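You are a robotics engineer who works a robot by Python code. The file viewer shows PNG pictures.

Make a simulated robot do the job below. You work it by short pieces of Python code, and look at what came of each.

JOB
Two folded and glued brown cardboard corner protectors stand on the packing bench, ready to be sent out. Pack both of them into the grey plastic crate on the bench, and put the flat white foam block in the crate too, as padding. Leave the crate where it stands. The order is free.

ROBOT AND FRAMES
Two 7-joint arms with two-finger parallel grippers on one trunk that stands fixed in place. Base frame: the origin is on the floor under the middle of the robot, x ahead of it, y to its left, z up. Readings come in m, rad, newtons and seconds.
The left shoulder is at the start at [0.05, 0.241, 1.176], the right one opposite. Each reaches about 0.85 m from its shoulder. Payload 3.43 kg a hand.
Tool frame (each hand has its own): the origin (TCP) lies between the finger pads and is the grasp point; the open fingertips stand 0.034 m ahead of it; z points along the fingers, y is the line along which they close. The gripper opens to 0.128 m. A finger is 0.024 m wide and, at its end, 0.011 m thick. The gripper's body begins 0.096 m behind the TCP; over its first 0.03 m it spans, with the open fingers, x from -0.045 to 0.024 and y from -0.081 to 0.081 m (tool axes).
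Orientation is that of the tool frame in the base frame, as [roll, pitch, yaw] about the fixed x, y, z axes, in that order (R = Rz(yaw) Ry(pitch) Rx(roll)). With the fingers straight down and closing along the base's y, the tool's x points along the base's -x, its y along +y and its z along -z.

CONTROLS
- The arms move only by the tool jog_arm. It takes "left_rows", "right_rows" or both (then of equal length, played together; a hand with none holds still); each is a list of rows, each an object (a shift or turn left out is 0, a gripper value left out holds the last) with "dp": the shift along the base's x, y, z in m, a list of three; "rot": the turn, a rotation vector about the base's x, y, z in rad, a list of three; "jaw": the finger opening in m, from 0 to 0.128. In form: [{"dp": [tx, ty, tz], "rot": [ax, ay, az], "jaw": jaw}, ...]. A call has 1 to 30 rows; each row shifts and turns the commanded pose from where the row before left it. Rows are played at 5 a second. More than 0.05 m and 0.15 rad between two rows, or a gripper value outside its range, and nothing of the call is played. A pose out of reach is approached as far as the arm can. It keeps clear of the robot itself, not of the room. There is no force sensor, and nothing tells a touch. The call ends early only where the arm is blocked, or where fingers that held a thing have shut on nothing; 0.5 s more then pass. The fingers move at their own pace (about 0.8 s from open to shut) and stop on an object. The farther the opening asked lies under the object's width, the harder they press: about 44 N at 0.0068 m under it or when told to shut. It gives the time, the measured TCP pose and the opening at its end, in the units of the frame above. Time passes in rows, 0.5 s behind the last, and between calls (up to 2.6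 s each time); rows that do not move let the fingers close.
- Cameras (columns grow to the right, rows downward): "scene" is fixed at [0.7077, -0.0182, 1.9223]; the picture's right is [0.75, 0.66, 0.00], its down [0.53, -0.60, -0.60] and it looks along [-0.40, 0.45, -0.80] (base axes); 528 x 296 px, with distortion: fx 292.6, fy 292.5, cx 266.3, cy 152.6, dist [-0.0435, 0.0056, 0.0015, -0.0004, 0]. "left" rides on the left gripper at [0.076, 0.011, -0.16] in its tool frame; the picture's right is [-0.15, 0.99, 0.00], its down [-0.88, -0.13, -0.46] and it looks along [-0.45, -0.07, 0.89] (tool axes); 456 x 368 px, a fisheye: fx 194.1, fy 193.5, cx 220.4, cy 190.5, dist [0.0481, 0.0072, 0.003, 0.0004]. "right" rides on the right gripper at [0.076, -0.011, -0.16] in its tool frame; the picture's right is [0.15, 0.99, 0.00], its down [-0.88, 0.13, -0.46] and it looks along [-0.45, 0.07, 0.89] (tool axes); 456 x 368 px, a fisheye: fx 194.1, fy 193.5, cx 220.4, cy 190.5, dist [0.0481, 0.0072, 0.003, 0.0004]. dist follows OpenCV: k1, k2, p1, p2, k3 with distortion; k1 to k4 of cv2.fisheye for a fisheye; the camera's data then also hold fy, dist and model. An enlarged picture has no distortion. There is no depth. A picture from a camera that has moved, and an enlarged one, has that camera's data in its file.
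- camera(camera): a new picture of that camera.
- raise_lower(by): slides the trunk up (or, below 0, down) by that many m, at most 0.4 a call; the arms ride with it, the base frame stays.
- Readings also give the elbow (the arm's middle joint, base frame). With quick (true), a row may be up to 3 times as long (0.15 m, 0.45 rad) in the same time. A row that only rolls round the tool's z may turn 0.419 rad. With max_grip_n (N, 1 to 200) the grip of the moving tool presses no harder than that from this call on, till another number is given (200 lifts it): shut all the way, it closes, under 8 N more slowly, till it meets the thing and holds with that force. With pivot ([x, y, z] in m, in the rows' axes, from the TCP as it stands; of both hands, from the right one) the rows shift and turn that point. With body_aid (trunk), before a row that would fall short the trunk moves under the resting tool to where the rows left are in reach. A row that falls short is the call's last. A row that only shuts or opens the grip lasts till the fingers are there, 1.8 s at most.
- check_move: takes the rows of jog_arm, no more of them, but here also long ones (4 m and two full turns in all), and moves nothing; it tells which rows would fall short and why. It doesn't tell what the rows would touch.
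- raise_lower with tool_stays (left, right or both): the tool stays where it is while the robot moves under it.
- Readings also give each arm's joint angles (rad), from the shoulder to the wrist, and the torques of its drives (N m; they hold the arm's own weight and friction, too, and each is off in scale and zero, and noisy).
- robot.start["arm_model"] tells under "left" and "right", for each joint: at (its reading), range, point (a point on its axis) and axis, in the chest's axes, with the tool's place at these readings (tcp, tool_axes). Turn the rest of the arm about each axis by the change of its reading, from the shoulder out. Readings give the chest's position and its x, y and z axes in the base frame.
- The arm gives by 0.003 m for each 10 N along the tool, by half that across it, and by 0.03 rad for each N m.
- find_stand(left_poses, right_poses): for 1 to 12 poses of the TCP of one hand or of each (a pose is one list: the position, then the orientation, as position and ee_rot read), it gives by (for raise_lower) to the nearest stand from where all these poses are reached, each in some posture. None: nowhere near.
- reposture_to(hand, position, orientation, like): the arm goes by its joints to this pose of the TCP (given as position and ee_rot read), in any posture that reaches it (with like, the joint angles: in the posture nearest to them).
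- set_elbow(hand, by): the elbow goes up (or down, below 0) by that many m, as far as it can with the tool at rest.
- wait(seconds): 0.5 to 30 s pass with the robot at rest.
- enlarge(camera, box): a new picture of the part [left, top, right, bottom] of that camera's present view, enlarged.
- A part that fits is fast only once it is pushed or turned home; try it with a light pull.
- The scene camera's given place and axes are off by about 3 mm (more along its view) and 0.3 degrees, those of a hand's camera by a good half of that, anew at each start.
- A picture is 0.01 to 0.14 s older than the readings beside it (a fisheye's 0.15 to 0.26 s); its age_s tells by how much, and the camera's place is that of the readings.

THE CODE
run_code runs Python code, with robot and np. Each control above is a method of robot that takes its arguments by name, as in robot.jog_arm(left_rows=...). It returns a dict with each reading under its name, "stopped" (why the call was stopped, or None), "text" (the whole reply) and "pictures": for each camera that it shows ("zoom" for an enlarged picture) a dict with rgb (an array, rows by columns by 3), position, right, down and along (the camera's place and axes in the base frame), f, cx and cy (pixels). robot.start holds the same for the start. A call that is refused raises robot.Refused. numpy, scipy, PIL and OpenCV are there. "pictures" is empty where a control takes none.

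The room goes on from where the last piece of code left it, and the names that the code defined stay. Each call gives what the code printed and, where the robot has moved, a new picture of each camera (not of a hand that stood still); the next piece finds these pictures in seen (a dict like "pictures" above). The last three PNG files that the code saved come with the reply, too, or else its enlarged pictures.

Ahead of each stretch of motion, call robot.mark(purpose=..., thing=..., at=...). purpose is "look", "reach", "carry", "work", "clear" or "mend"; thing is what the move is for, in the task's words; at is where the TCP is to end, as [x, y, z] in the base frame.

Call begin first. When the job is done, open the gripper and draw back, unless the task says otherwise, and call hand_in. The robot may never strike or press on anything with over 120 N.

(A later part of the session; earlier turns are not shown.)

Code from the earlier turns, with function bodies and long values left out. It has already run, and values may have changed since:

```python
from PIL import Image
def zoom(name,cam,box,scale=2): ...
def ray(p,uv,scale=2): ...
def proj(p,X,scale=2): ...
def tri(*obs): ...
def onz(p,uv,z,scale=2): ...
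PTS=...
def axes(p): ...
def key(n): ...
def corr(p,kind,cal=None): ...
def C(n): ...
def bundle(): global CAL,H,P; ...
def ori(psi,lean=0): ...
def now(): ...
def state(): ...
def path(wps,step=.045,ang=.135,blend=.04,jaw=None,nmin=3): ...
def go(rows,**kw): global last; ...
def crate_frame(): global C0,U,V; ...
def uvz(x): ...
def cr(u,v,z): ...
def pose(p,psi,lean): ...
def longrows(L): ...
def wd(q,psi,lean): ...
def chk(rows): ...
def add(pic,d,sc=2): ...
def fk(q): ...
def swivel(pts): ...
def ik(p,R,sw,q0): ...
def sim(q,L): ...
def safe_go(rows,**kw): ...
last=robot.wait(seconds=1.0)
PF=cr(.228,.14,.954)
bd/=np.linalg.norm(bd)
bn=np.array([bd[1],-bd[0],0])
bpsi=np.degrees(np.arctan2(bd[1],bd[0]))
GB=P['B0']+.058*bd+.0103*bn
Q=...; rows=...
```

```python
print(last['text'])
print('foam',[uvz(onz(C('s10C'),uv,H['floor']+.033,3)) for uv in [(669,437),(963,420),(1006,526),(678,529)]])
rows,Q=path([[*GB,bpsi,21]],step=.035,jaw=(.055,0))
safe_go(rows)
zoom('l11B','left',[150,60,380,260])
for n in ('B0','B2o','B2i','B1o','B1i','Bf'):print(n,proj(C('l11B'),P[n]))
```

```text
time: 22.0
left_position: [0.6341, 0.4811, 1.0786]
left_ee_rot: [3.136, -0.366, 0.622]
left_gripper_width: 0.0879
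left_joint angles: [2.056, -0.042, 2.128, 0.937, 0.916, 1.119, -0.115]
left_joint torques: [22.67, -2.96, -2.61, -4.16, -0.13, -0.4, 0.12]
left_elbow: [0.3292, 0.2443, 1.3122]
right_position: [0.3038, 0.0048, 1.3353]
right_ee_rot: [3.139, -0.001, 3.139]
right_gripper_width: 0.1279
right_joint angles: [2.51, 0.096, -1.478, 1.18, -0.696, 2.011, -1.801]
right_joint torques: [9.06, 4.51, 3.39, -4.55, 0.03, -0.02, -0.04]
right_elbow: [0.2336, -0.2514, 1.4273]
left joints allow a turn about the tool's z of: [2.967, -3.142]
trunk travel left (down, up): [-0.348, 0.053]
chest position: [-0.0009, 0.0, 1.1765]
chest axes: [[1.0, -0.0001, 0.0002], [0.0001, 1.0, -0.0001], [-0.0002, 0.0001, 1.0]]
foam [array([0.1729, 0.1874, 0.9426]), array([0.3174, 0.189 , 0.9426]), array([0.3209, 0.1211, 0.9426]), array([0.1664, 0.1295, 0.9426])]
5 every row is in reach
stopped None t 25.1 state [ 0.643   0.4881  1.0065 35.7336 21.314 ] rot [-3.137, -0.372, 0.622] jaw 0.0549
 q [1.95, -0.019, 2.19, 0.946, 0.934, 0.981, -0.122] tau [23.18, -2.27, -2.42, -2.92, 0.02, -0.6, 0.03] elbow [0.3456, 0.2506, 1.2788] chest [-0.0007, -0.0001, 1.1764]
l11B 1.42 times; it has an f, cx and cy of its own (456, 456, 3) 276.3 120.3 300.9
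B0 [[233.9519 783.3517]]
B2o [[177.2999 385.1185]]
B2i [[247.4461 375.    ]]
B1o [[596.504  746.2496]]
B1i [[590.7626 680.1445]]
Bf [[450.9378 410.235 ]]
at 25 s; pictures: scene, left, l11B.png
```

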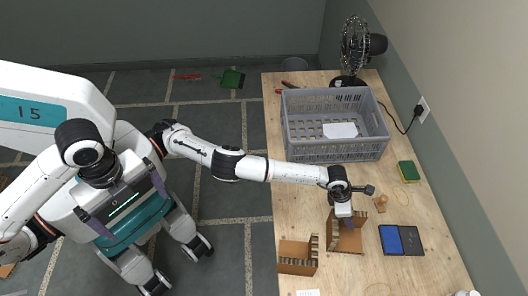

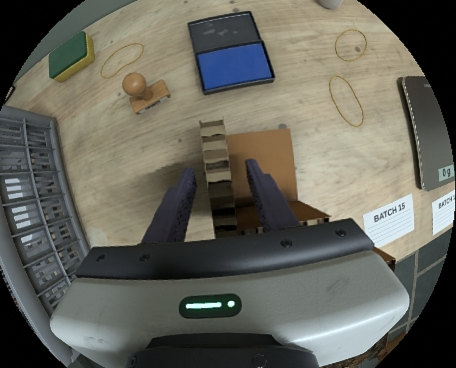

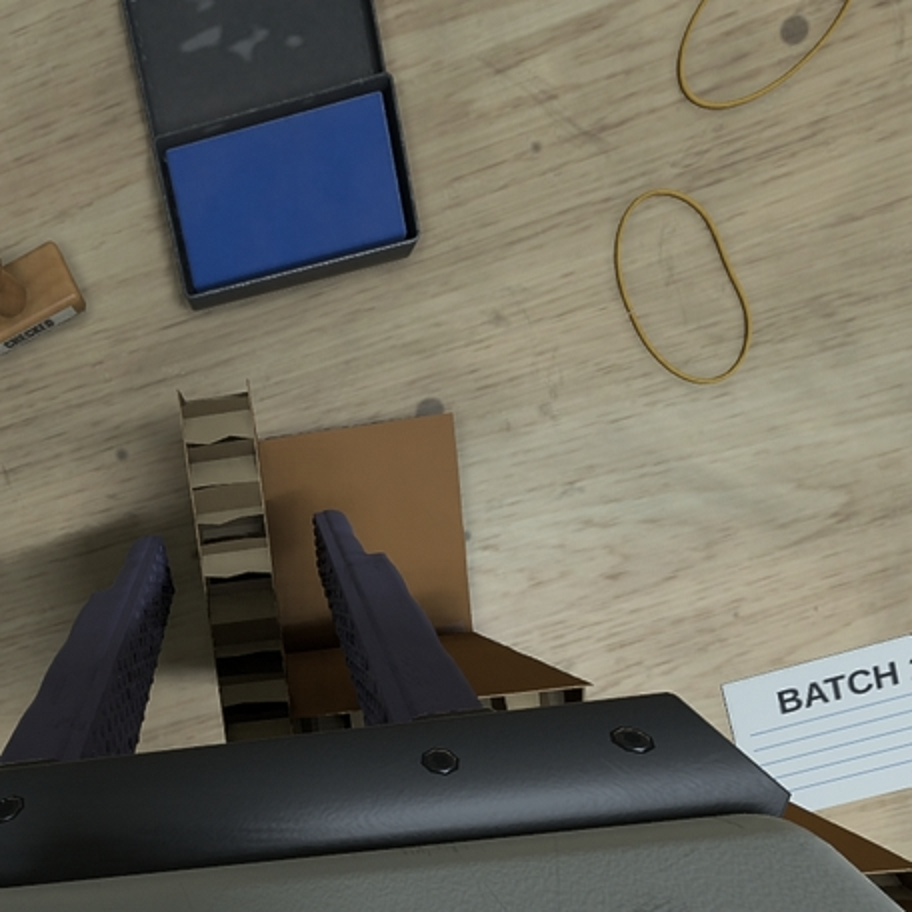

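```python
go([{'jaw':0.0}],max_grip_n=16)
assert .015<last['left_gripper_width']<.024
gB=state().copy();pB,RB=now()
PB=cr(.086,.114,gB[2]+.011)
robot.mark(purpose='carry',thing='first cardboard corner protector',at=[float(v) for v in PB])
rows,Q=path([[*cr(.115,-.2,1.21),39,gB[4]],[*cr(.088,.14,1.21),45.3,gB[4]],[*cr(.086,.118,1.06),45.3,gB[4]]],blend=[.08,.045])
print(np.array([np.r_[uvz(q[:3]),wd(q[:3],q[3],q[4])] for q in Q]))
safe_go(rows)
zoom('l12','left',[130,70,350,260]);zoom('s12C','scene',[272,78,398,172])
```

```text
stopped None t 28.1 state [ 0.6426  0.4885  1.0065 35.6921 21.3713] rot [-3.139, -0.373, 0.622] jaw 0.0205
 q [1.95, -0.019, 2.19, 0.949, 0.935, 0.979, -0.126] tau [23.84, -2.45, -2.61, -3.54, 0.02, -0.5, 0.06] elbow [0.343, 0.2493, 1.2792] chest [-0.0002, 0.0006, 1.1751]
[[ 0.1628 -0.278   1.0166  0.5587]
 [ 0.1567 -0.2681  1.0411  0.5525]
 [ 0.1471 -0.2524  1.0801  0.5453]
 [ 0.1375 -0.2367  1.1191  0.5414]
 [ 0.1279 -0.2195  1.1574  0.5402]
 [ 0.1189 -0.1918  1.1888  0.537 ]
 [ 0.1121 -0.1533  1.2064  0.5299]
 [ 0.1079 -0.1107  1.21    0.5208]
 [ 0.1045 -0.0677  1.21    0.5138]
 [ 0.1011 -0.0247  1.21    0.5102]
 [ 0.0977  0.0182  1.21    0.5101]
 [ 0.0943  0.0612  1.21    0.5134]
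 [ 0.0908  0.1042  1.2095  0.5198]
 [ 0.0878  0.1338  1.1833  0.5137]
 [ 0.0871  0.1298  1.1406  0.4944]
 [ 0.0865  0.1236  1.0979  0.4776]
 [ 0.0861  0.1196  1.0711  0.4687]
 [ 0.086   0.118   1.06    0.4655]]
18 every row is in reach
stopped None t 32.1 state [ 0.3018  0.7136  1.0598 45.5255 20.9703] rot [-3.14, -0.366, 0.794] jaw 0.0204
 q [2.59, 0.417, 1.92, 1.538, 0.749, 0.801, -0.841] tau [10.38, -8.64, -1.26, -5.26, 0.2, -0.14, 0.07] elbow [0.1989, 0.3825, 1.4093] chest [-0.0001, 0.0007, 1.1755]
l12 1.63 times; it has an f, cx and cy of its own (456, 456, 3) 316.7 178.1 289.2
s12C 3.11 times; it has an f, cx and cy of its own (296, 528, 3) 911.0 47.5 235.5
at 32 s; pictures: scene, left, l12.png, s12C.png
```

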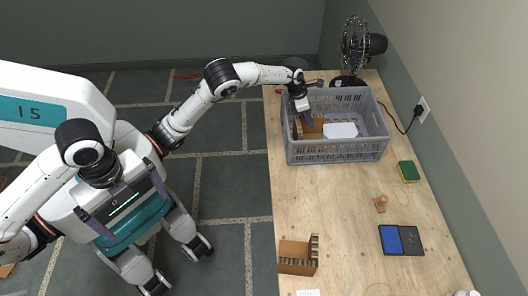

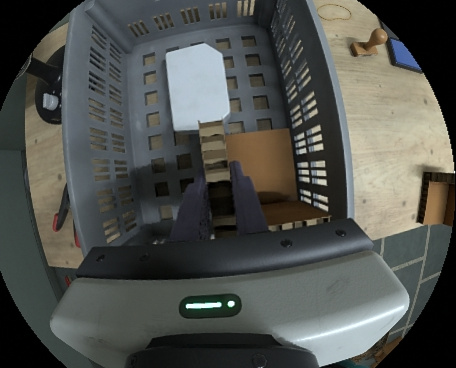

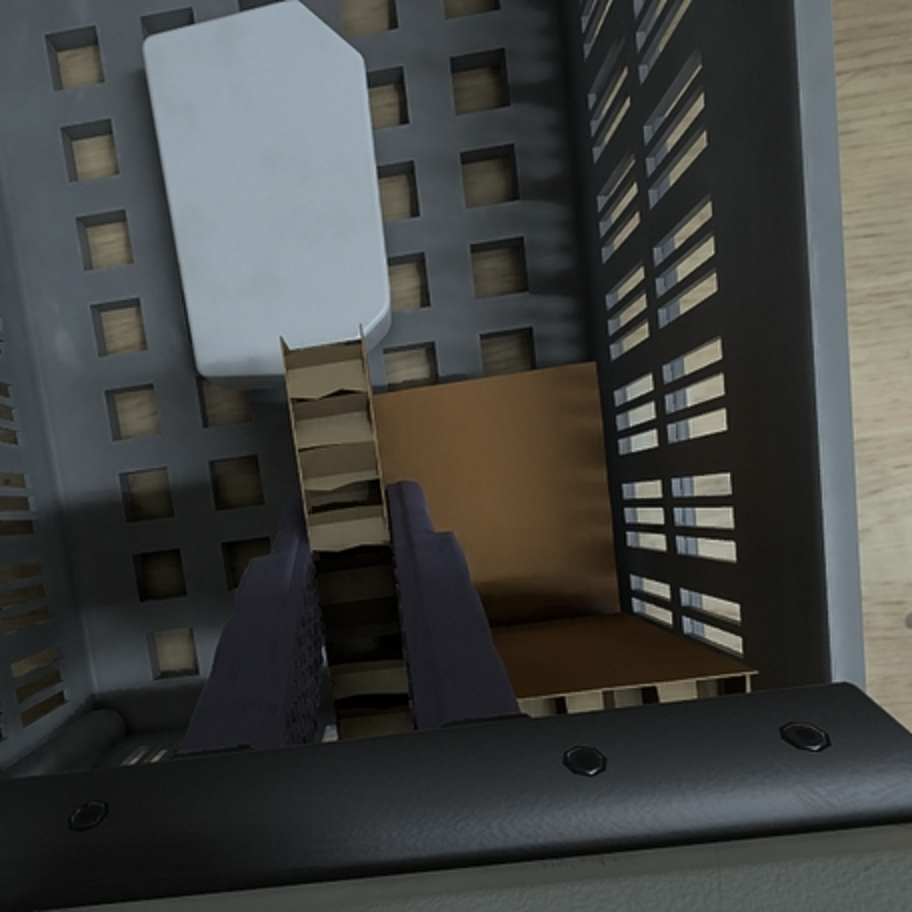

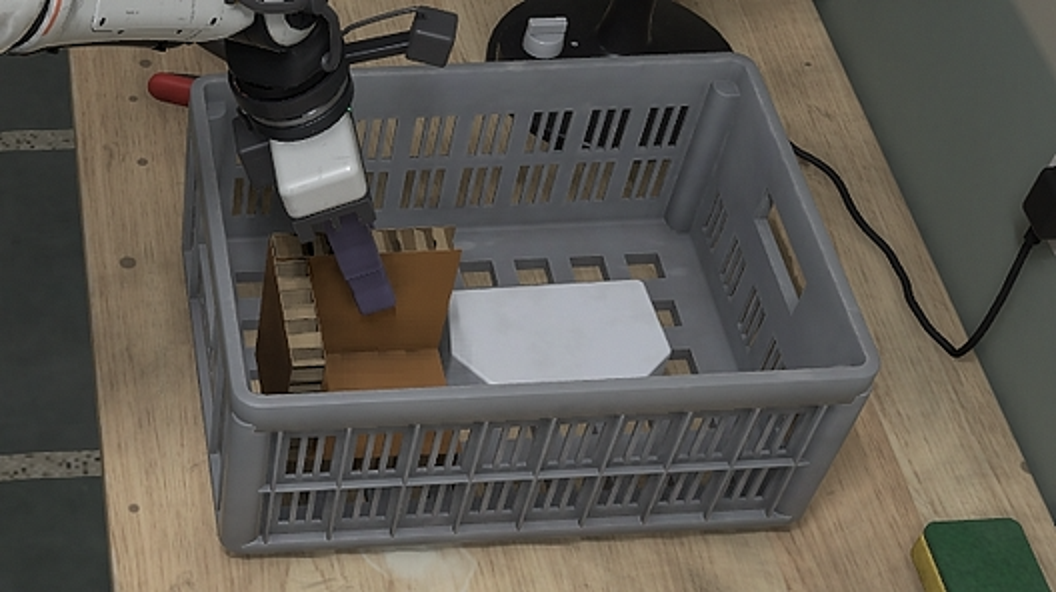

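```python
dz=state()[2]-gB[2]
a=uvz(onz(C('l12'),(757,671),H['top']+dz));b=uvz(onz(C('l12'),(829,660),H['rim']))
print('B1i',a,'rim',b,'Bf',uvz(onz(C('l12'),(596,362),P['Bf'][2]+dz)),'foam',uvz(onz(C('l12'),(199,375),H['floor']+.033)),'post',uvz(onz(C('l12'),(123,722),H['floor'])),uvz(onz(C('l12'),(103,708),H['floor'])))
assert a[1]-b[1]>.013
PB=cr(.086,.112,gB[2]+.0105)
robot.mark(purpose='carry',thing='first cardboard corner protector',at=[float(v) for v in PB])
rows,Q=path([[*PB,45.3,gB[4]]],step=.02)
safe_go(rows)
assert last['stopped'] is None and abs(state()[2]-PB[2])<.003
robot.mark(purpose='clear',thing='first cardboard corner protector',at=[float(v) for v in cr(.086,.112,1.14)])
go([{'jaw':0.058}])
ad=P['A0']-P['A1o'];ad[2]=0;ad/=np.linalg.norm(ad);an=np.array([-ad[1],ad[0],0]);apsi=np.degrees(np.arctan2(ad[1],ad[0]))
for lean in (0,3,5):
  for s in (.055,.065):
    GA=P['A1o']+s*ad+.0103*an;GA[2]=1.006
    LA=[(cr(.086,.112,1.145),45,21),(cr(.07,-.15,1.145),40,12),(GA+[0,0,.075],apsi,lean),(GA,apsi,lean),(GA+[0,.005,.04],apsi,lean),(cr(.02,-.25,1.205),42,lean),(cr(.026+s,.16,1.205),45.3,lean+6),(cr(.026+s,.167,1.1),45.3,lean),(cr(.026+s,.167,1.017),45.3,lean)]
    print('A',lean,s,[round(wd(*x),3) for x in LA],chk(longrows(LA)))
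```

```text
B1i [0.0485 0.0194 1.0701] rim [ 0.0481 -0.0007  1.0668] Bf [0.1493 0.0194 0.9715] foam [0.1751 0.1863 0.9426] post [0.0088 0.2667 0.9096] [0.0178 0.2763 0.9096]
5 every row is in reach
stopped None t 33.4 state [ 0.3063  0.708   1.0187 45.4327 21.4859] rot [-3.139, -0.375, 0.792] jaw 0.0207
 q [2.564, 0.463, 1.993, 1.592, 0.792, 0.675, -0.892] tau [8.45, -7.28, -0.1, -3.06, 0.06, 0.65, 0.11] elbow [0.2031, 0.3965, 1.3953] chest [-0.0006, 0.0001, 1.1756]
stopped None t 34.2 state [ 0.3068  0.7078  1.0162 45.3543 21.4286] rot [-3.14, -0.374, 0.791] jaw 0.0577
 q [2.564, 0.464, 1.997, 1.597, 0.794, 0.67, -0.894] tau [11.52, -8.53, -1.04, -4.71, 0.21, -0.39, 0.03] elbow [0.2031, 0.3965, 1.3953] chest [-0.0003, 0.0005, 1.1754]
A 0 0.055 [np.float64(0.491), np.float64(0.503), np.float64(0.576), np.float64(0.562), np.float64(0.568), np.float64(0.563), np.float64(0.584), np.float64(0.57), np.float64(0.552)] every row is in reach
A 0 0.065 [np.float64(0.491), np.float64(0.503), np.float64(0.584), np.float64(0.57), np.float64(0.577), np.float64(0.563), np.float64(0.592), np.float64(0.579), np.float64(0.562)] every row is in reach
A 3 0.055 [np.float64(0.491), np.float64(0.503), np.float64(0.566), np.float64(0.552), np.float64(0.558), np.float64(0.553), np.float64(0.573), np.float64(0.559), np.float64(0.541)] every row is in reach
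A 3 0.065 [np.float64(0.491), np.float64(0.503), np.float64(0.574), np.float64(0.56), np.float64(0.566), np.float64(0.553), np.float64(0.581), np.float64(0.567), np.float64(0.55)] every row is in reach
A 5 0.055 [np.float64(0.491), np.float64(0.503), np.float64(0.559), np.float64(0.546), np.float64(0.552), np.float64(0.546), np.float64(0.566), np.float64(0.551), np.float64(0.533)] left hand would fall short: row 4, 5 (row 4: the arm would meet the robot's body; short by 0.067 m and 0.0 rad; another posture of the arm reaches the last pose; with body_aid the robot looks for a place from which the rows are in reach)
A 5 0.065 [np.float64(0.491), np.float64(0.503), np.float64(0.567), np.float64(0.554), np.float64(0.56), np.float64(0.546), np.float64(0.574), np.float64(0.56), np.float64(0.542)] every row is in reach
at 34 s; pictures: scene, left
```

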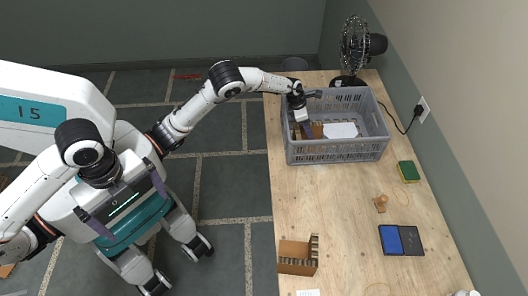

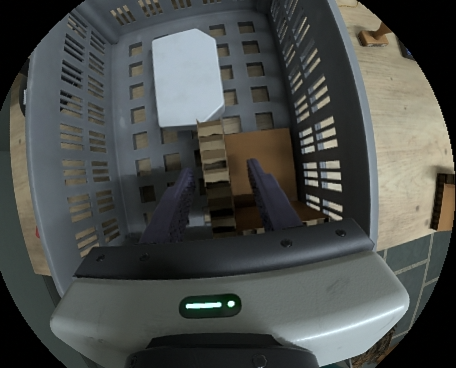

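```python
sA=.064;GA=P['A1o']+sA*ad+.0103*an;GA[2]=1.006
robot.mark(purpose='reach',thing='second cardboard corner protector',at=[float(v) for v in GA])
rows,Q=path([[*cr(.086,.112,1.145),45,21],[*cr(.06,-.2,1.145),39,10],[*(GA+[0,0,.078]),apsi,3]],blend=[.06,.1])
print(np.array([np.r_[uvz(q[:3]),wd(q[:3],q[3],q[4])] for q in Q]))
safe_go(rows)
zoom('l13A','left',[110,90,310,260]);zoom('s13C','scene',[272,78,398,172],3)
for n in ('A0','A1o','A1i','A2o','A2i','Af'):print(n,proj(C('l13A'),P[n]))
```

```text
[[ 0.0854  0.111   1.0272  0.4564]
 [ 0.0855  0.1112  1.0539  0.4618]
 [ 0.0857  0.111   1.0964  0.4733]
 [ 0.0844  0.093   1.1335  0.4826]
 [ 0.0811  0.0531  1.145   0.4811]
 [ 0.0776  0.0108  1.145   0.4781]
 [ 0.074  -0.0315  1.145   0.4786]
 [ 0.0705 -0.0738  1.145   0.4828]
 [ 0.0668 -0.1161  1.1448  0.4903]
 [ 0.0613 -0.1581  1.1429  0.4987]
 [ 0.0534 -0.1996  1.1387  0.5071]
 [ 0.0432 -0.2403  1.1323  0.5154]
 [ 0.0307 -0.28    1.1237  0.5235]
 [ 0.0167 -0.3187  1.1136  0.5324]
 [ 0.0026 -0.3574  1.1033  0.5441]
 [-0.0115 -0.3962  1.0931  0.5586]
 [-0.0204 -0.4205  1.0867  0.5692]
 [-0.024  -0.4306  1.084   0.5738]]
18 every row is in reach
stopped None t 38.3 state [ 0.6142  0.2504  1.0861 35.4177  3.4377] rot [-3.139, -0.06, 0.618] jaw 0.0577
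 q [2.121, -0.305, 2.358, 0.859, 0.777, 1.468, 0.3] tau [23.34, -0.42, -1.89, -3.9, -0.02, -0.09, 0.03] elbow [0.3143, 0.1594, 1.3177] chest [-0.0001, 0.0016, 1.1766]
l13A 1.92 times; it has an f, cx and cy of its own (456, 456, 3) 373.5 255.8 267.7
s13C 3.11 times; it has an f, cx and cy of its own (296, 528, 3) 911.0 47.5 235.5
A0 [[525.927  251.8725]]
A1o [[573.7621 613.5729]]
A1i [[516.395  622.0159]]
A2o [[167.4457 306.8755]]
A2i [[188.0914 373.6286]]
Af [[334.0698 537.913 ]]
at 38 s; pictures: scene, left, l13A.png, s13C.png
```

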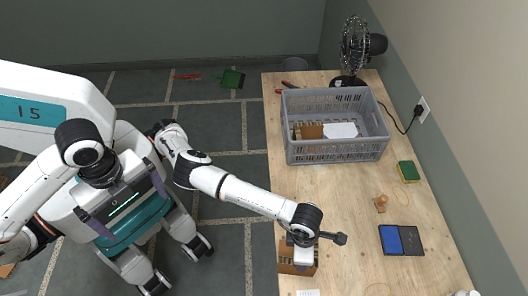

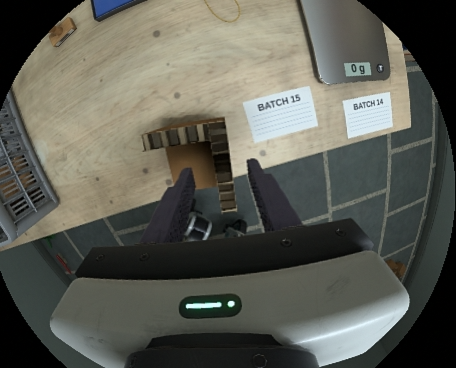

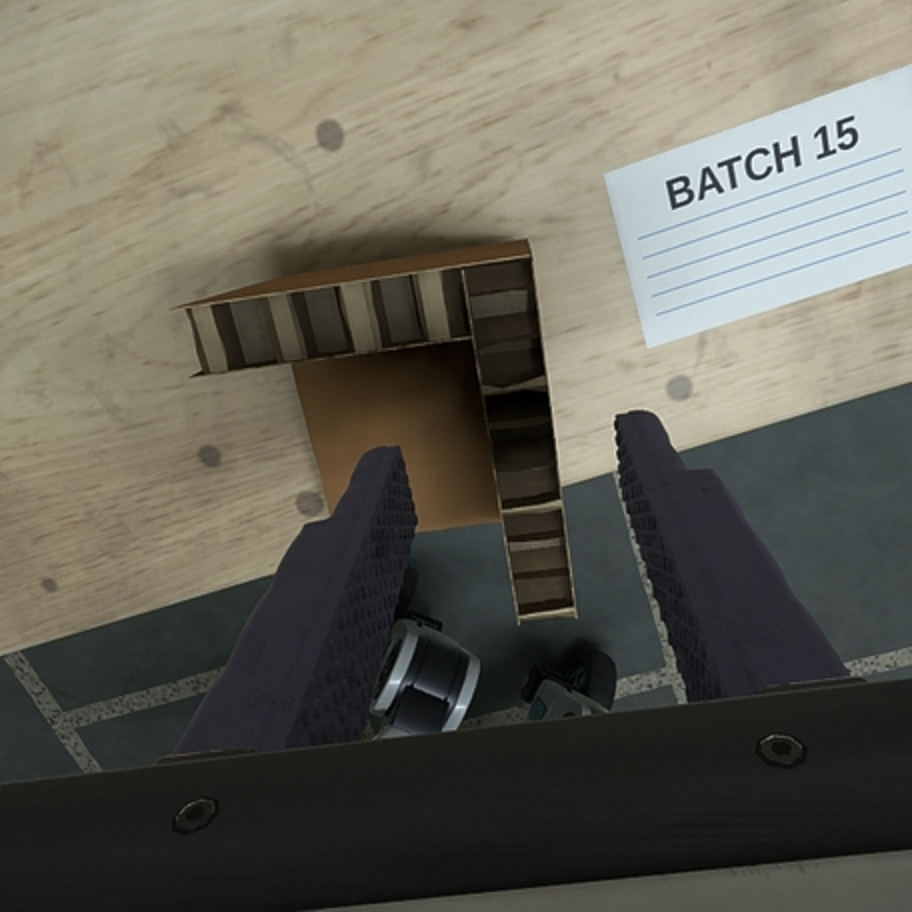

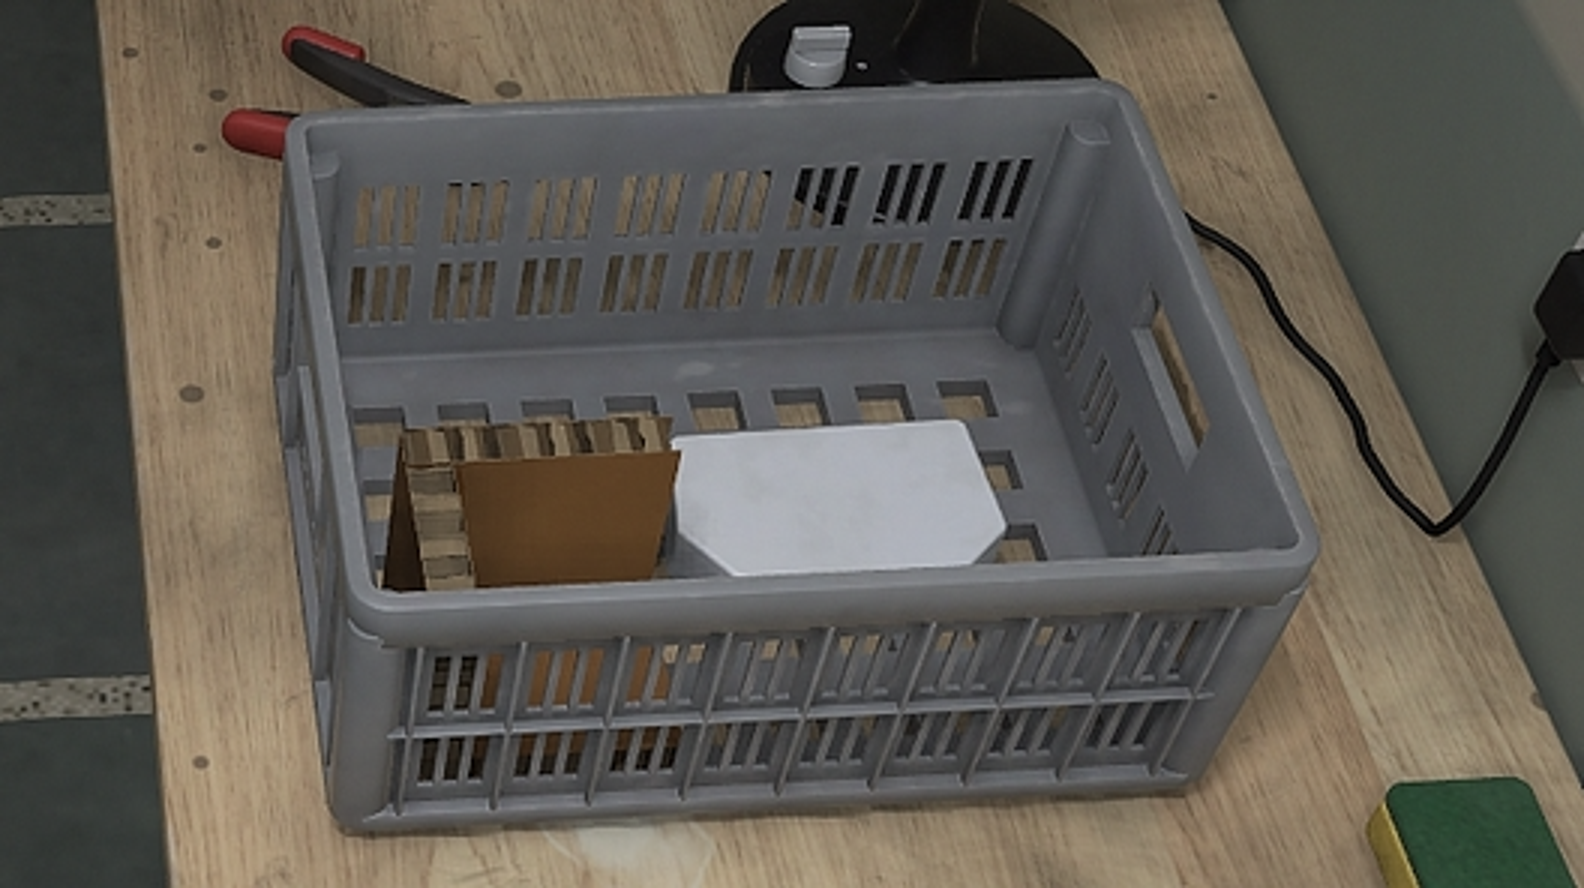

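```python
A={n:onz(C('l13A'),uv,H['top']) for n,uv in {'A0':(532,255),'A1o':(577,617),'A1i':(519,624),'A2o':(173,308),'A2i':(192,377)}.items()}
off=np.mean([A[n]-P[n] for n in A],0);off[2]=0;print(off)
print('B wall',[uvz(onz(C('s13C'),uv,H['top']+.0115,3)) for uv in [(402,429),(672,417)]])
GA=GA+.7*off
robot.mark(purpose='reach',thing='second cardboard corner protector',at=[float(v) for v in GA])
rows,Q=path([[*GA,apsi,3]],step=.035)
safe_go(rows)
zoom('l14A','left',[80,70,300,260])
for n in A:print(n,proj(C('l14A'),A[n]))
```

```text
[-0.0003 -0.0017  0.    ]
B wall [array([0.0283, 0.1235, 1.0283]), array([0.1486, 0.1227, 1.0283])]
5 every row is in reach
stopped None t 39.8 state [ 0.6158  0.2499  1.0046 35.3311  2.6929] rot [3.134, -0.047, 0.617] jaw 0.0577
 q [2.044, -0.307, 2.456, 0.963, 0.759, 1.274, 0.279] tau [23.18, -0.1, -1.7, -3.56, -0.13, -0.1, 0.03] elbow [0.3247, 0.1607, 1.2972] chest [0.0001, -0.0001, 1.1771]
l14A 1.60 times; it has an f, cx and cy of its own (456, 456, 3) 311.1 304.2 290.2
A0 [[625.157  372.0624]]
A1o [[676.8137 780.0528]]
A1i [[610.3916 787.5625]]
A2o [[176.677  437.6756]]
A2i [[208.479  519.6252]]
at 40 s; pictures: scene, left, l14A.png
```

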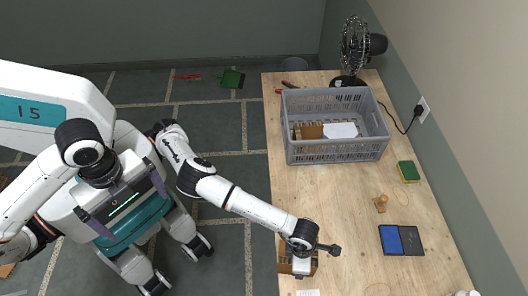

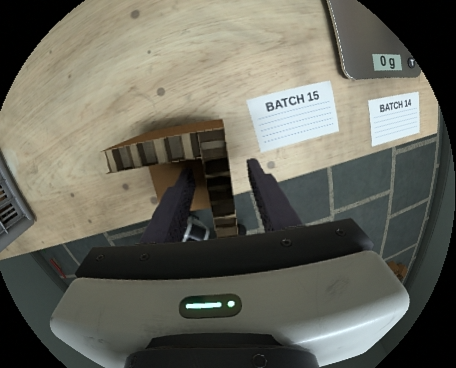

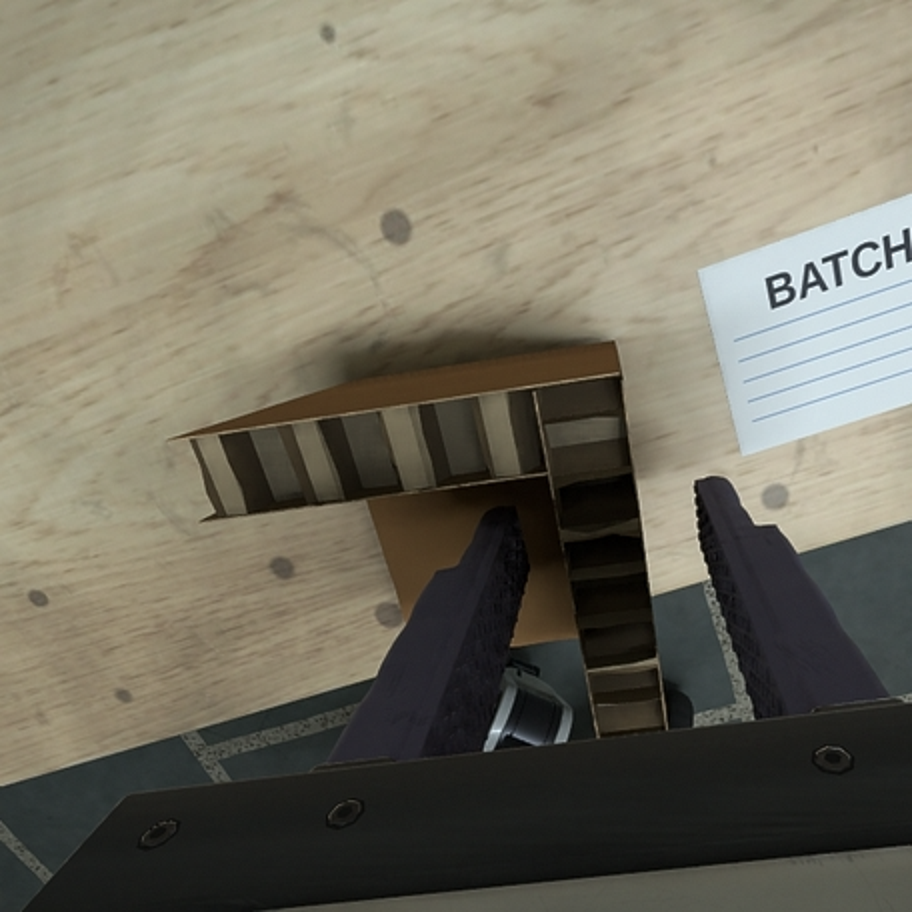

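```python
p,R=now()
for uv in [(776,526),(812,575),(880,695)]:
    o,d=ray(C('l14A'),uv);o=R.inv().apply(o-p);d=R.inv().apply(d);print('finger outer',o+d*(.010-o[0])/d[0])
go([{'jaw':0.0}],max_grip_n=16)
assert .015<last['left_gripper_width']<.024
gA=state().copy()
PA=cr(.092,.168,gA[2]+.0115)
robot.mark(purpose='carry',thing='second cardboard corner protector',at=[float(v) for v in PA])
rows,Q=path([[*cr(.02,-.3,1.21),40,gA[4]],[*cr(.086,.156,1.21),45.3,gA[4]+5],[*cr(.091,.165,1.13),45.3,gA[4]+1],[*cr(.092,.167,1.075),45.3,gA[4]]],blend=[.09,.04,.02],step=.042)
print(np.array([np.r_[uvz(q[:3]),wd(q[:3],q[3],q[4])] for q in Q]))
safe_go(rows)
zoom('l15','left',[70,70,330,260]);zoom('s15C','scene',[272,68,398,172])
```

```text
finger outer [ 0.01    0.0463 -0.0048]
finger outer [ 0.01    0.0473 -0.0342]
finger outer [ 0.01    0.0457 -0.0774]
stopped None t 42.9 state [ 0.6165  0.2488  1.0037 35.3937  2.6929] rot [3.136, -0.047, 0.618] jaw 0.0206
 q [2.04, -0.307, 2.452, 0.955, 0.757, 1.281, 0.284] tau [22.62, -0.76, -1.99, -4.17, -0.17, 0.14, 0.12] elbow [0.3245, 0.1573, 1.2984] chest [0.0002, -0.0001, 1.177]
[[-0.0217 -0.4263  1.0126  0.5601]
 [-0.0171 -0.4125  1.0342  0.5571]
 [-0.0099 -0.3905  1.0685  0.5547]
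 [-0.0026 -0.3686  1.1028  0.5555]
 [ 0.0046 -0.3466  1.1371  0.5593]
 [ 0.0121 -0.3208  1.1684  0.5629]
 [ 0.0196 -0.288   1.1922  0.5625]
 [ 0.0268 -0.2498  1.206   0.5575]
 [ 0.0331 -0.2093  1.21    0.5488]
 [ 0.0391 -0.1683  1.21    0.5405]
 [ 0.045  -0.1274  1.21    0.5353]
 [ 0.0509 -0.0865  1.21    0.5332]
 [ 0.0568 -0.0455  1.21    0.5343]
 [ 0.0628 -0.0046  1.21    0.5384]
 [ 0.0687  0.0363  1.21    0.5457]
 [ 0.0746  0.0773  1.21    0.5558]
 [ 0.0805  0.1182  1.21    0.5687]
 [ 0.0864  0.1534  1.1927  0.5781]
 [ 0.0896  0.1624  1.1529  0.575 ]
 [ 0.0913  0.1657  1.1117  0.5694]
 [ 0.0918  0.1666  1.0857  0.5647]
 [ 0.092   0.167   1.075   0.5631]]
22 every row is in reach
stopped None t 47.7 state [ 0.2692  0.752   1.0756 45.262   2.8075] rot [3.141, -0.049, 0.79] jaw 0.0205
 q [2.51, 0.703, 1.946, 0.939, 0.403, 1.326, -0.564] tau [9.84, -10.37, -0.84, -5.25, 0.06, -0.1, 0.07] elbow [0.1884, 0.4557, 1.3546] chest [-0.0002, 0.0001, 1.1767]
l15 1.31 times; it has an f, cx and cy of its own (456, 456, 3) 255.0 275.4 280.6
s15C 2.81 times; it has an f, cx and cy of its own (296, 528, 3) 822.7 68.2 241.4
at 48 s; pictures: scene, left, l15.png, s15C.png
```

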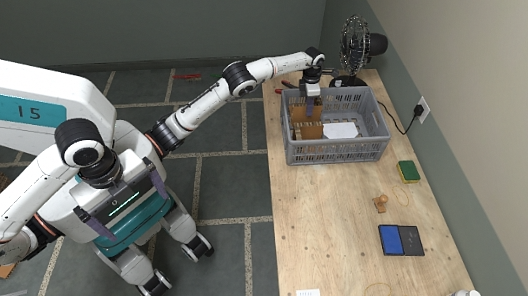

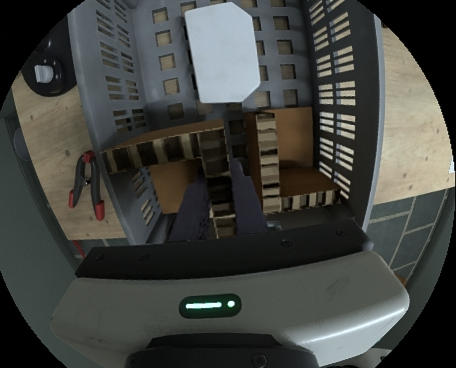

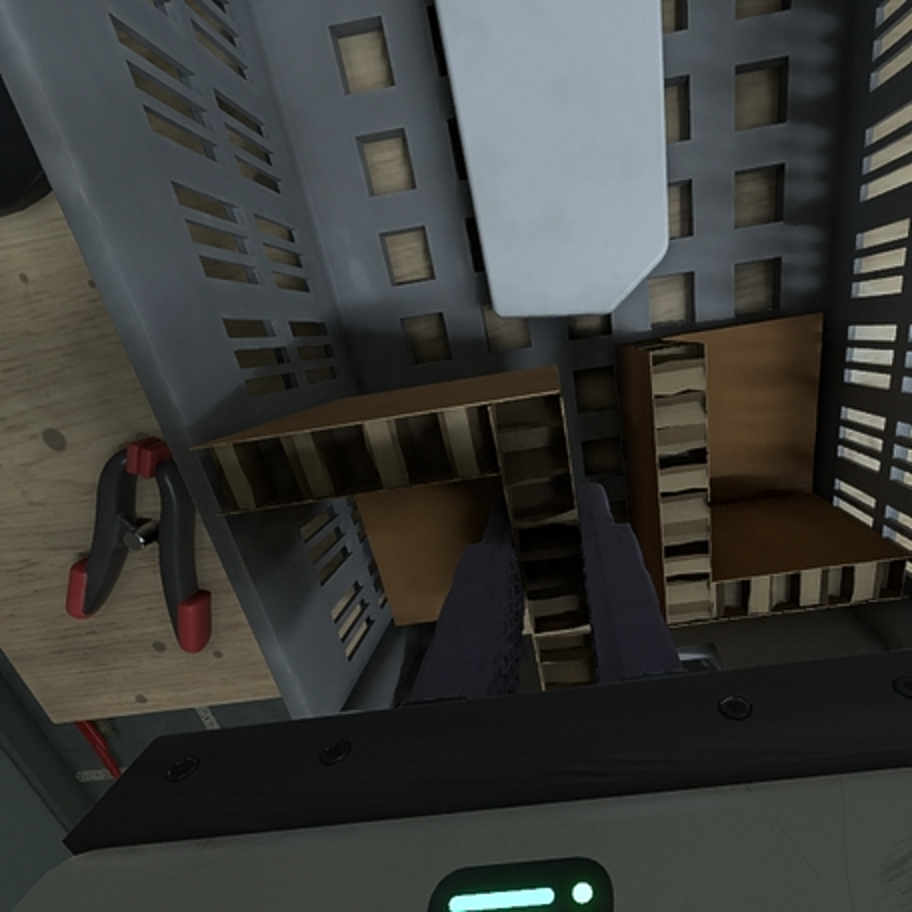

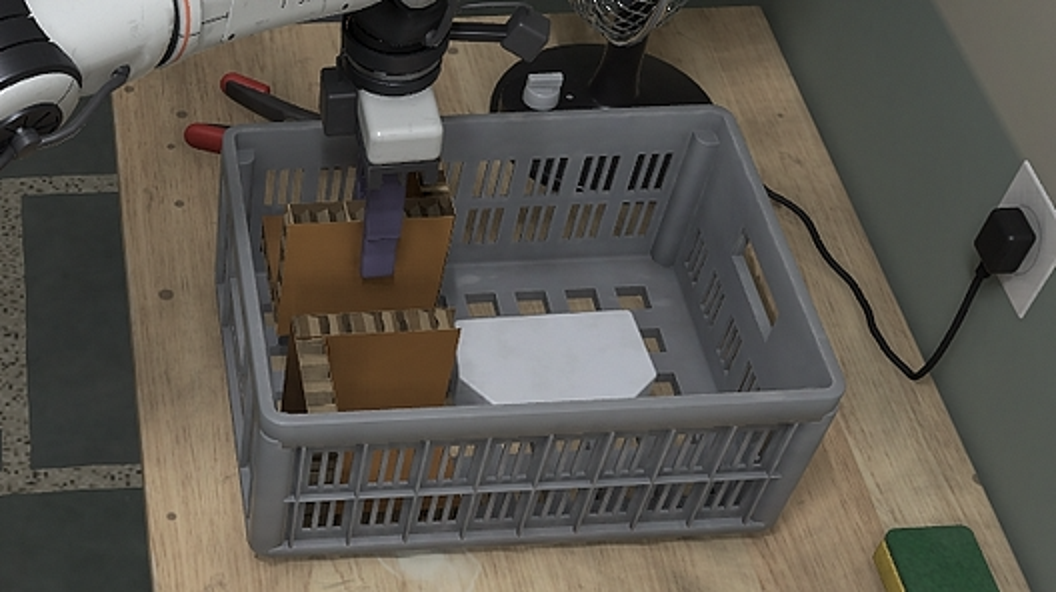

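```python
dz=state()[2]-gA[2]
a2=uvz(onz(C('l15'),(191,448),H['top']+dz));a0=uvz(onz(C('l15'),(562,392),H['top']+dz));b=uvz(onz(C('l15'),(668,624),H['top']+.0115))
print(a2,a0,b)
assert a2[1]<.272 and a0[1]-b[1]>.029
PA=cr(.092,.168,gA[2]+.0115)
robot.mark(purpose='carry',thing='second cardboard corner protector',at=[float(v) for v in PA])
rows,Q=path([[*PA,45.3,gA[4]]],step=.02)
safe_go(rows)
assert last['stopped'] is None and abs(state()[2]-PA[2])<.004
END=cr(.04,.12,1.21)
robot.mark(purpose='clear',thing='second cardboard corner protector',at=[float(v) for v in END])
go([{'jaw':0.037}])
zoom('l16','left',[70,70,330,260])
```

```text
[0.1459 0.2678 1.0887] [0.1454 0.1583 1.0887] [0.0274 0.1231 1.0283]
6 every row is in reach
stopped None t 49.2 state [ 0.2719  0.7525  1.0162 45.202   2.7502] rot [3.14, -0.048, 0.789] jaw 0.0205
 q [2.428, 0.742, 2.014, 1.011, 0.435, 1.192, -0.586] tau [9.1, -8.17, -0.31, -3.97, 0.05, 0.14, 0.12] elbow [0.2002, 0.4634, 1.3349] chest [-0.0004, -0.0003, 1.1768]
stopped None t 50.0 state [ 0.2723  0.752   1.0148 45.2021  2.6929] rot [3.14, -0.047, 0.789] jaw 0.0366
 q [2.426, 0.742, 2.016, 1.016, 0.436, 1.187, -0.588] tau [11.4, -10.09, -0.86, -4.78, -0.06, -0.1, 0.03] elbow [0.2002, 0.4634, 1.3349] chest [-0.0003, -0.0, 1.1766]
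l16 1.31 times; it has an f, cx and cy of its own (456, 456, 3) 255.0 275.4 280.6
at 50 s; pictures: scene, left, l16.png
```

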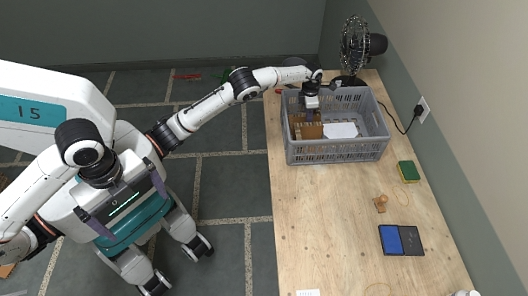

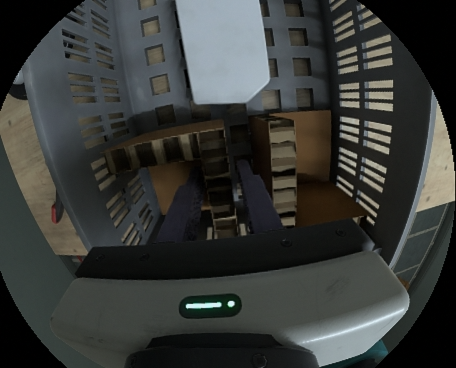

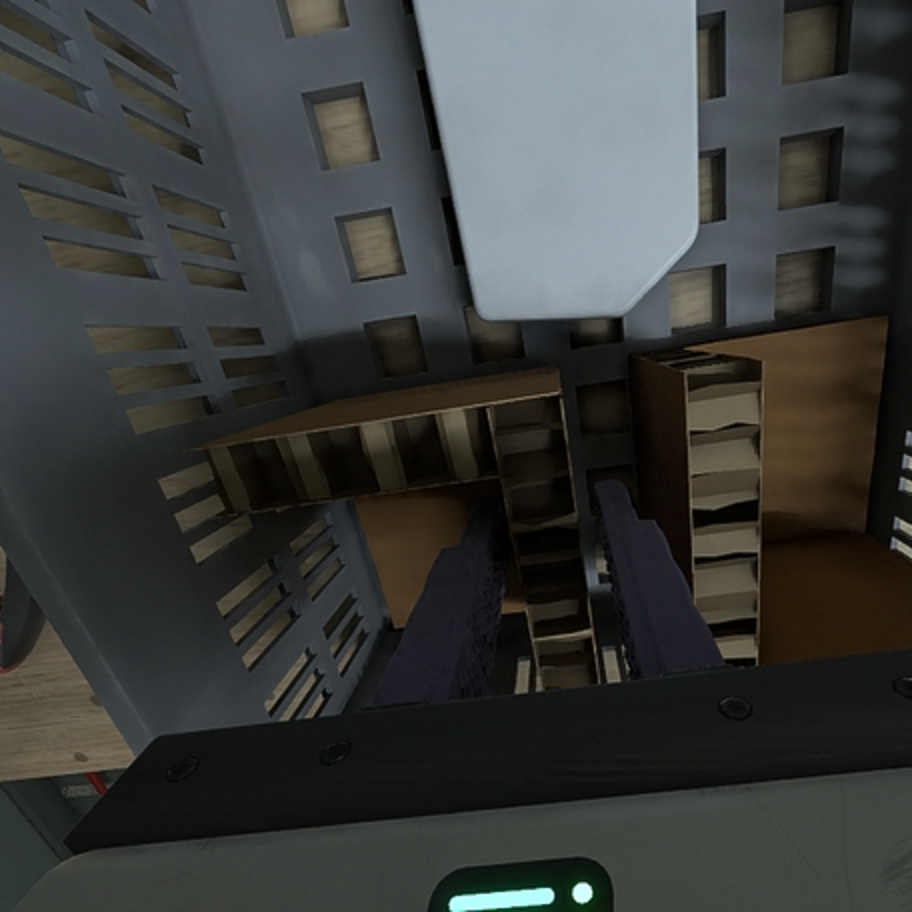

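```python
END=cr(0,.14,1.24)
robot.mark(purpose='clear',thing='second cardboard corner protector',at=[float(v) for v in END])
rows,Q=path([[*cr(.086,.168,1.13),45.3,5],[*END,45.3,12]],blend=.045,step=.04,jaw=(.128,.6))
print(np.array([uvz(q[:3]) for q in Q]),['jaw' in r for r in rows])
safe_go(rows)
zoom('l17','left',[110,30,330,250]);zoom('s17C','scene',[272,78,398,172],3)
a=robot.start['pictures']['scene']['rgb'];b=last['pictures']['scene']['rgb']
Image.fromarray(np.hstack([a[:,255:],b[:,255:]])).resize((1638,888),Image.BICUBIC).save('cmp.png')
```

```text
[[0.0919 0.1666 1.0245]
 [0.0906 0.1669 1.0482]
 [0.0885 0.1674 1.0857]
 [0.0816 0.1661 1.1225]
 [0.0653 0.1612 1.1559]
 [0.0429 0.154  1.1852]
 [0.0202 0.1466 1.2142]
 [0.0059 0.1419 1.2325]
 [0.     0.14   1.24  ]] [False, False, False, False, False, False, True, True, True]
9 every row is in reach
stopped None t 52.4 state [ 0.2261  0.6698  1.2396 45.3519 12.0321] rot [-3.139, -0.21, 0.791] jaw 0.1279
 q [2.702, 0.246, 1.58, 1.285, 0.581, 1.449, -0.761] tau [8.48, -7.75, -1.24, -5.39, -0.02, 0.0, 0.13] elbow [0.1748, 0.3373, 1.4384] chest [-0.0006, 0.0003, 1.1768]
l17 1.47 times; it has an f, cx and cy of its own (456, 456, 3) 286.2 228.9 344.9
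s17C 3.11 times; it has an f, cx and cy of its own (296, 528, 3) 911.0 47.5 235.5
Traceback (most recent call last):
  File "code33", line 8, in <module>
    a=robot.start['pictures']['scene']['rgb'];b=last['pictures']['scene']['rgb']
                                                ~~~~~~~~~~~~~~~~^^^^^^^^^
KeyError: 'scene'
at 52 s; pictures: scene, left, l17.png, s17C.png
```

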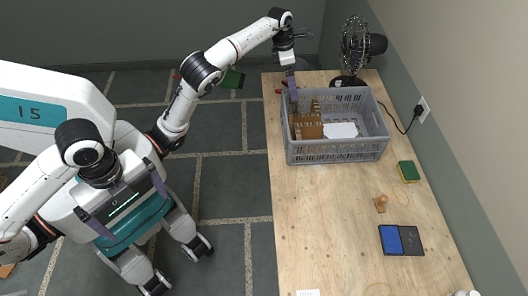

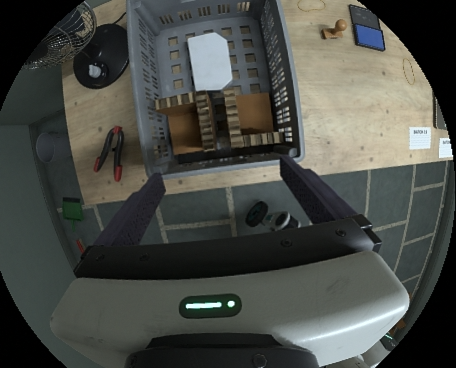

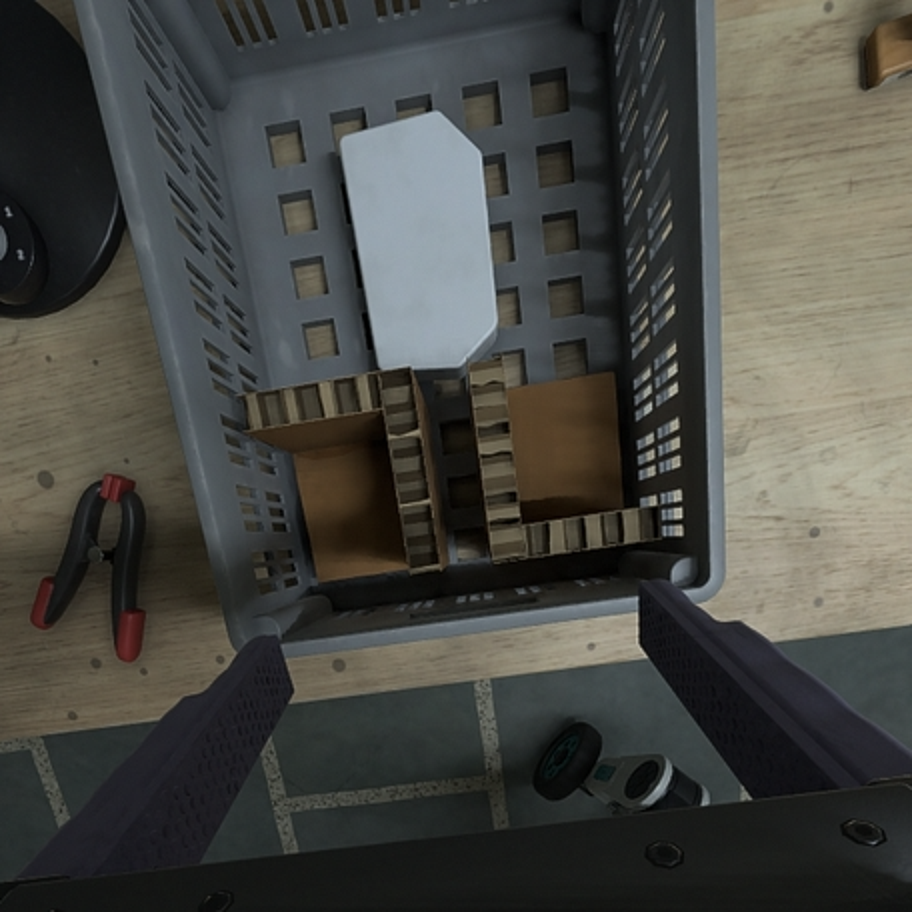

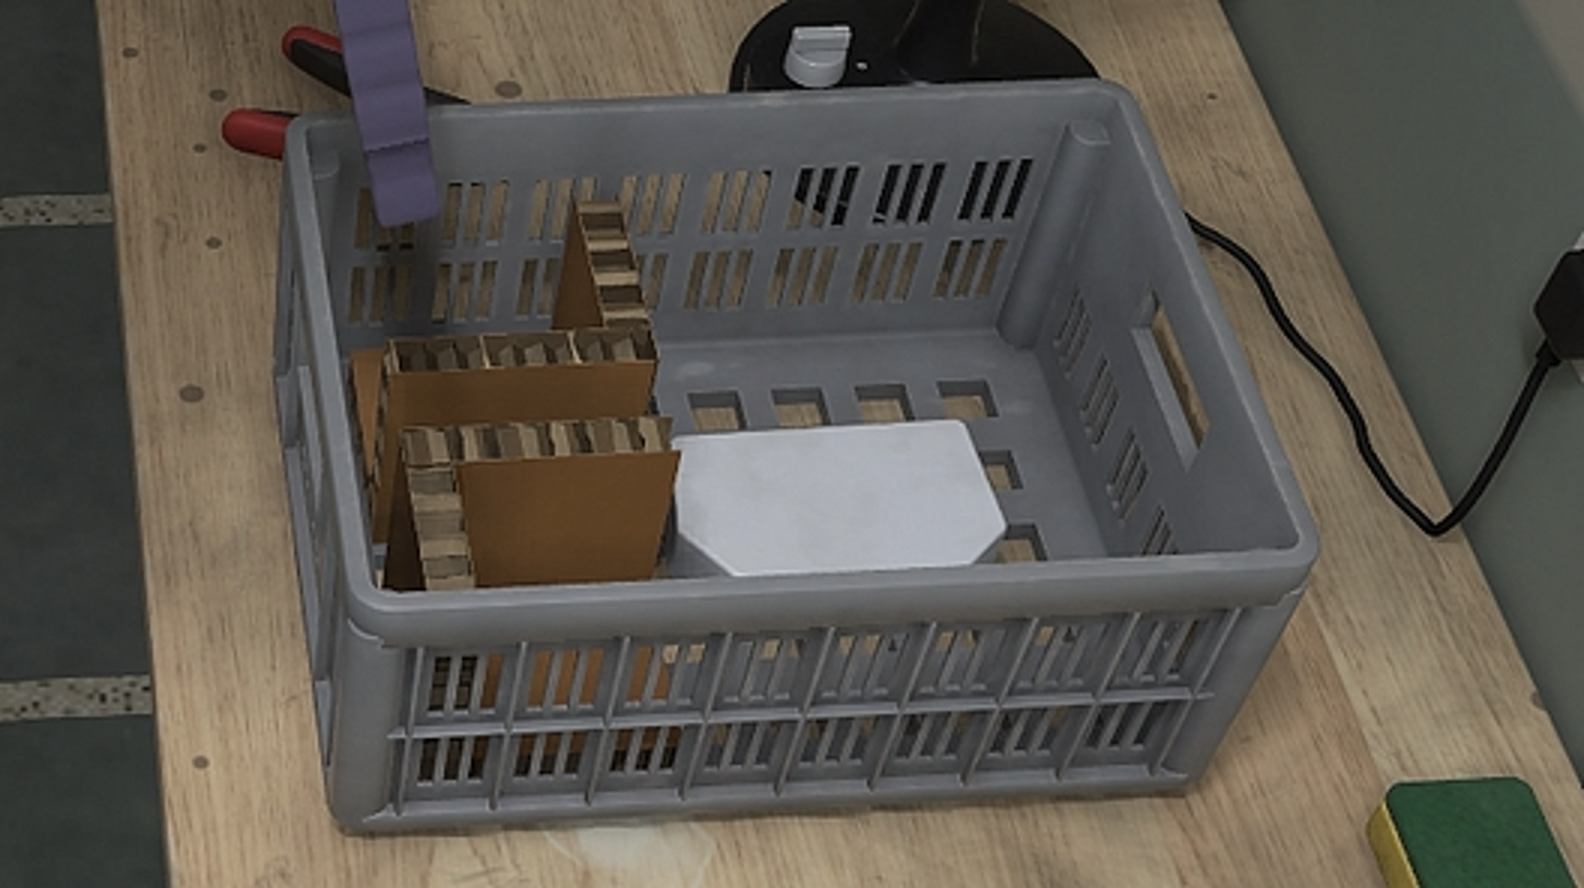

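Request:
hand_in()

```text
Handed in.
```

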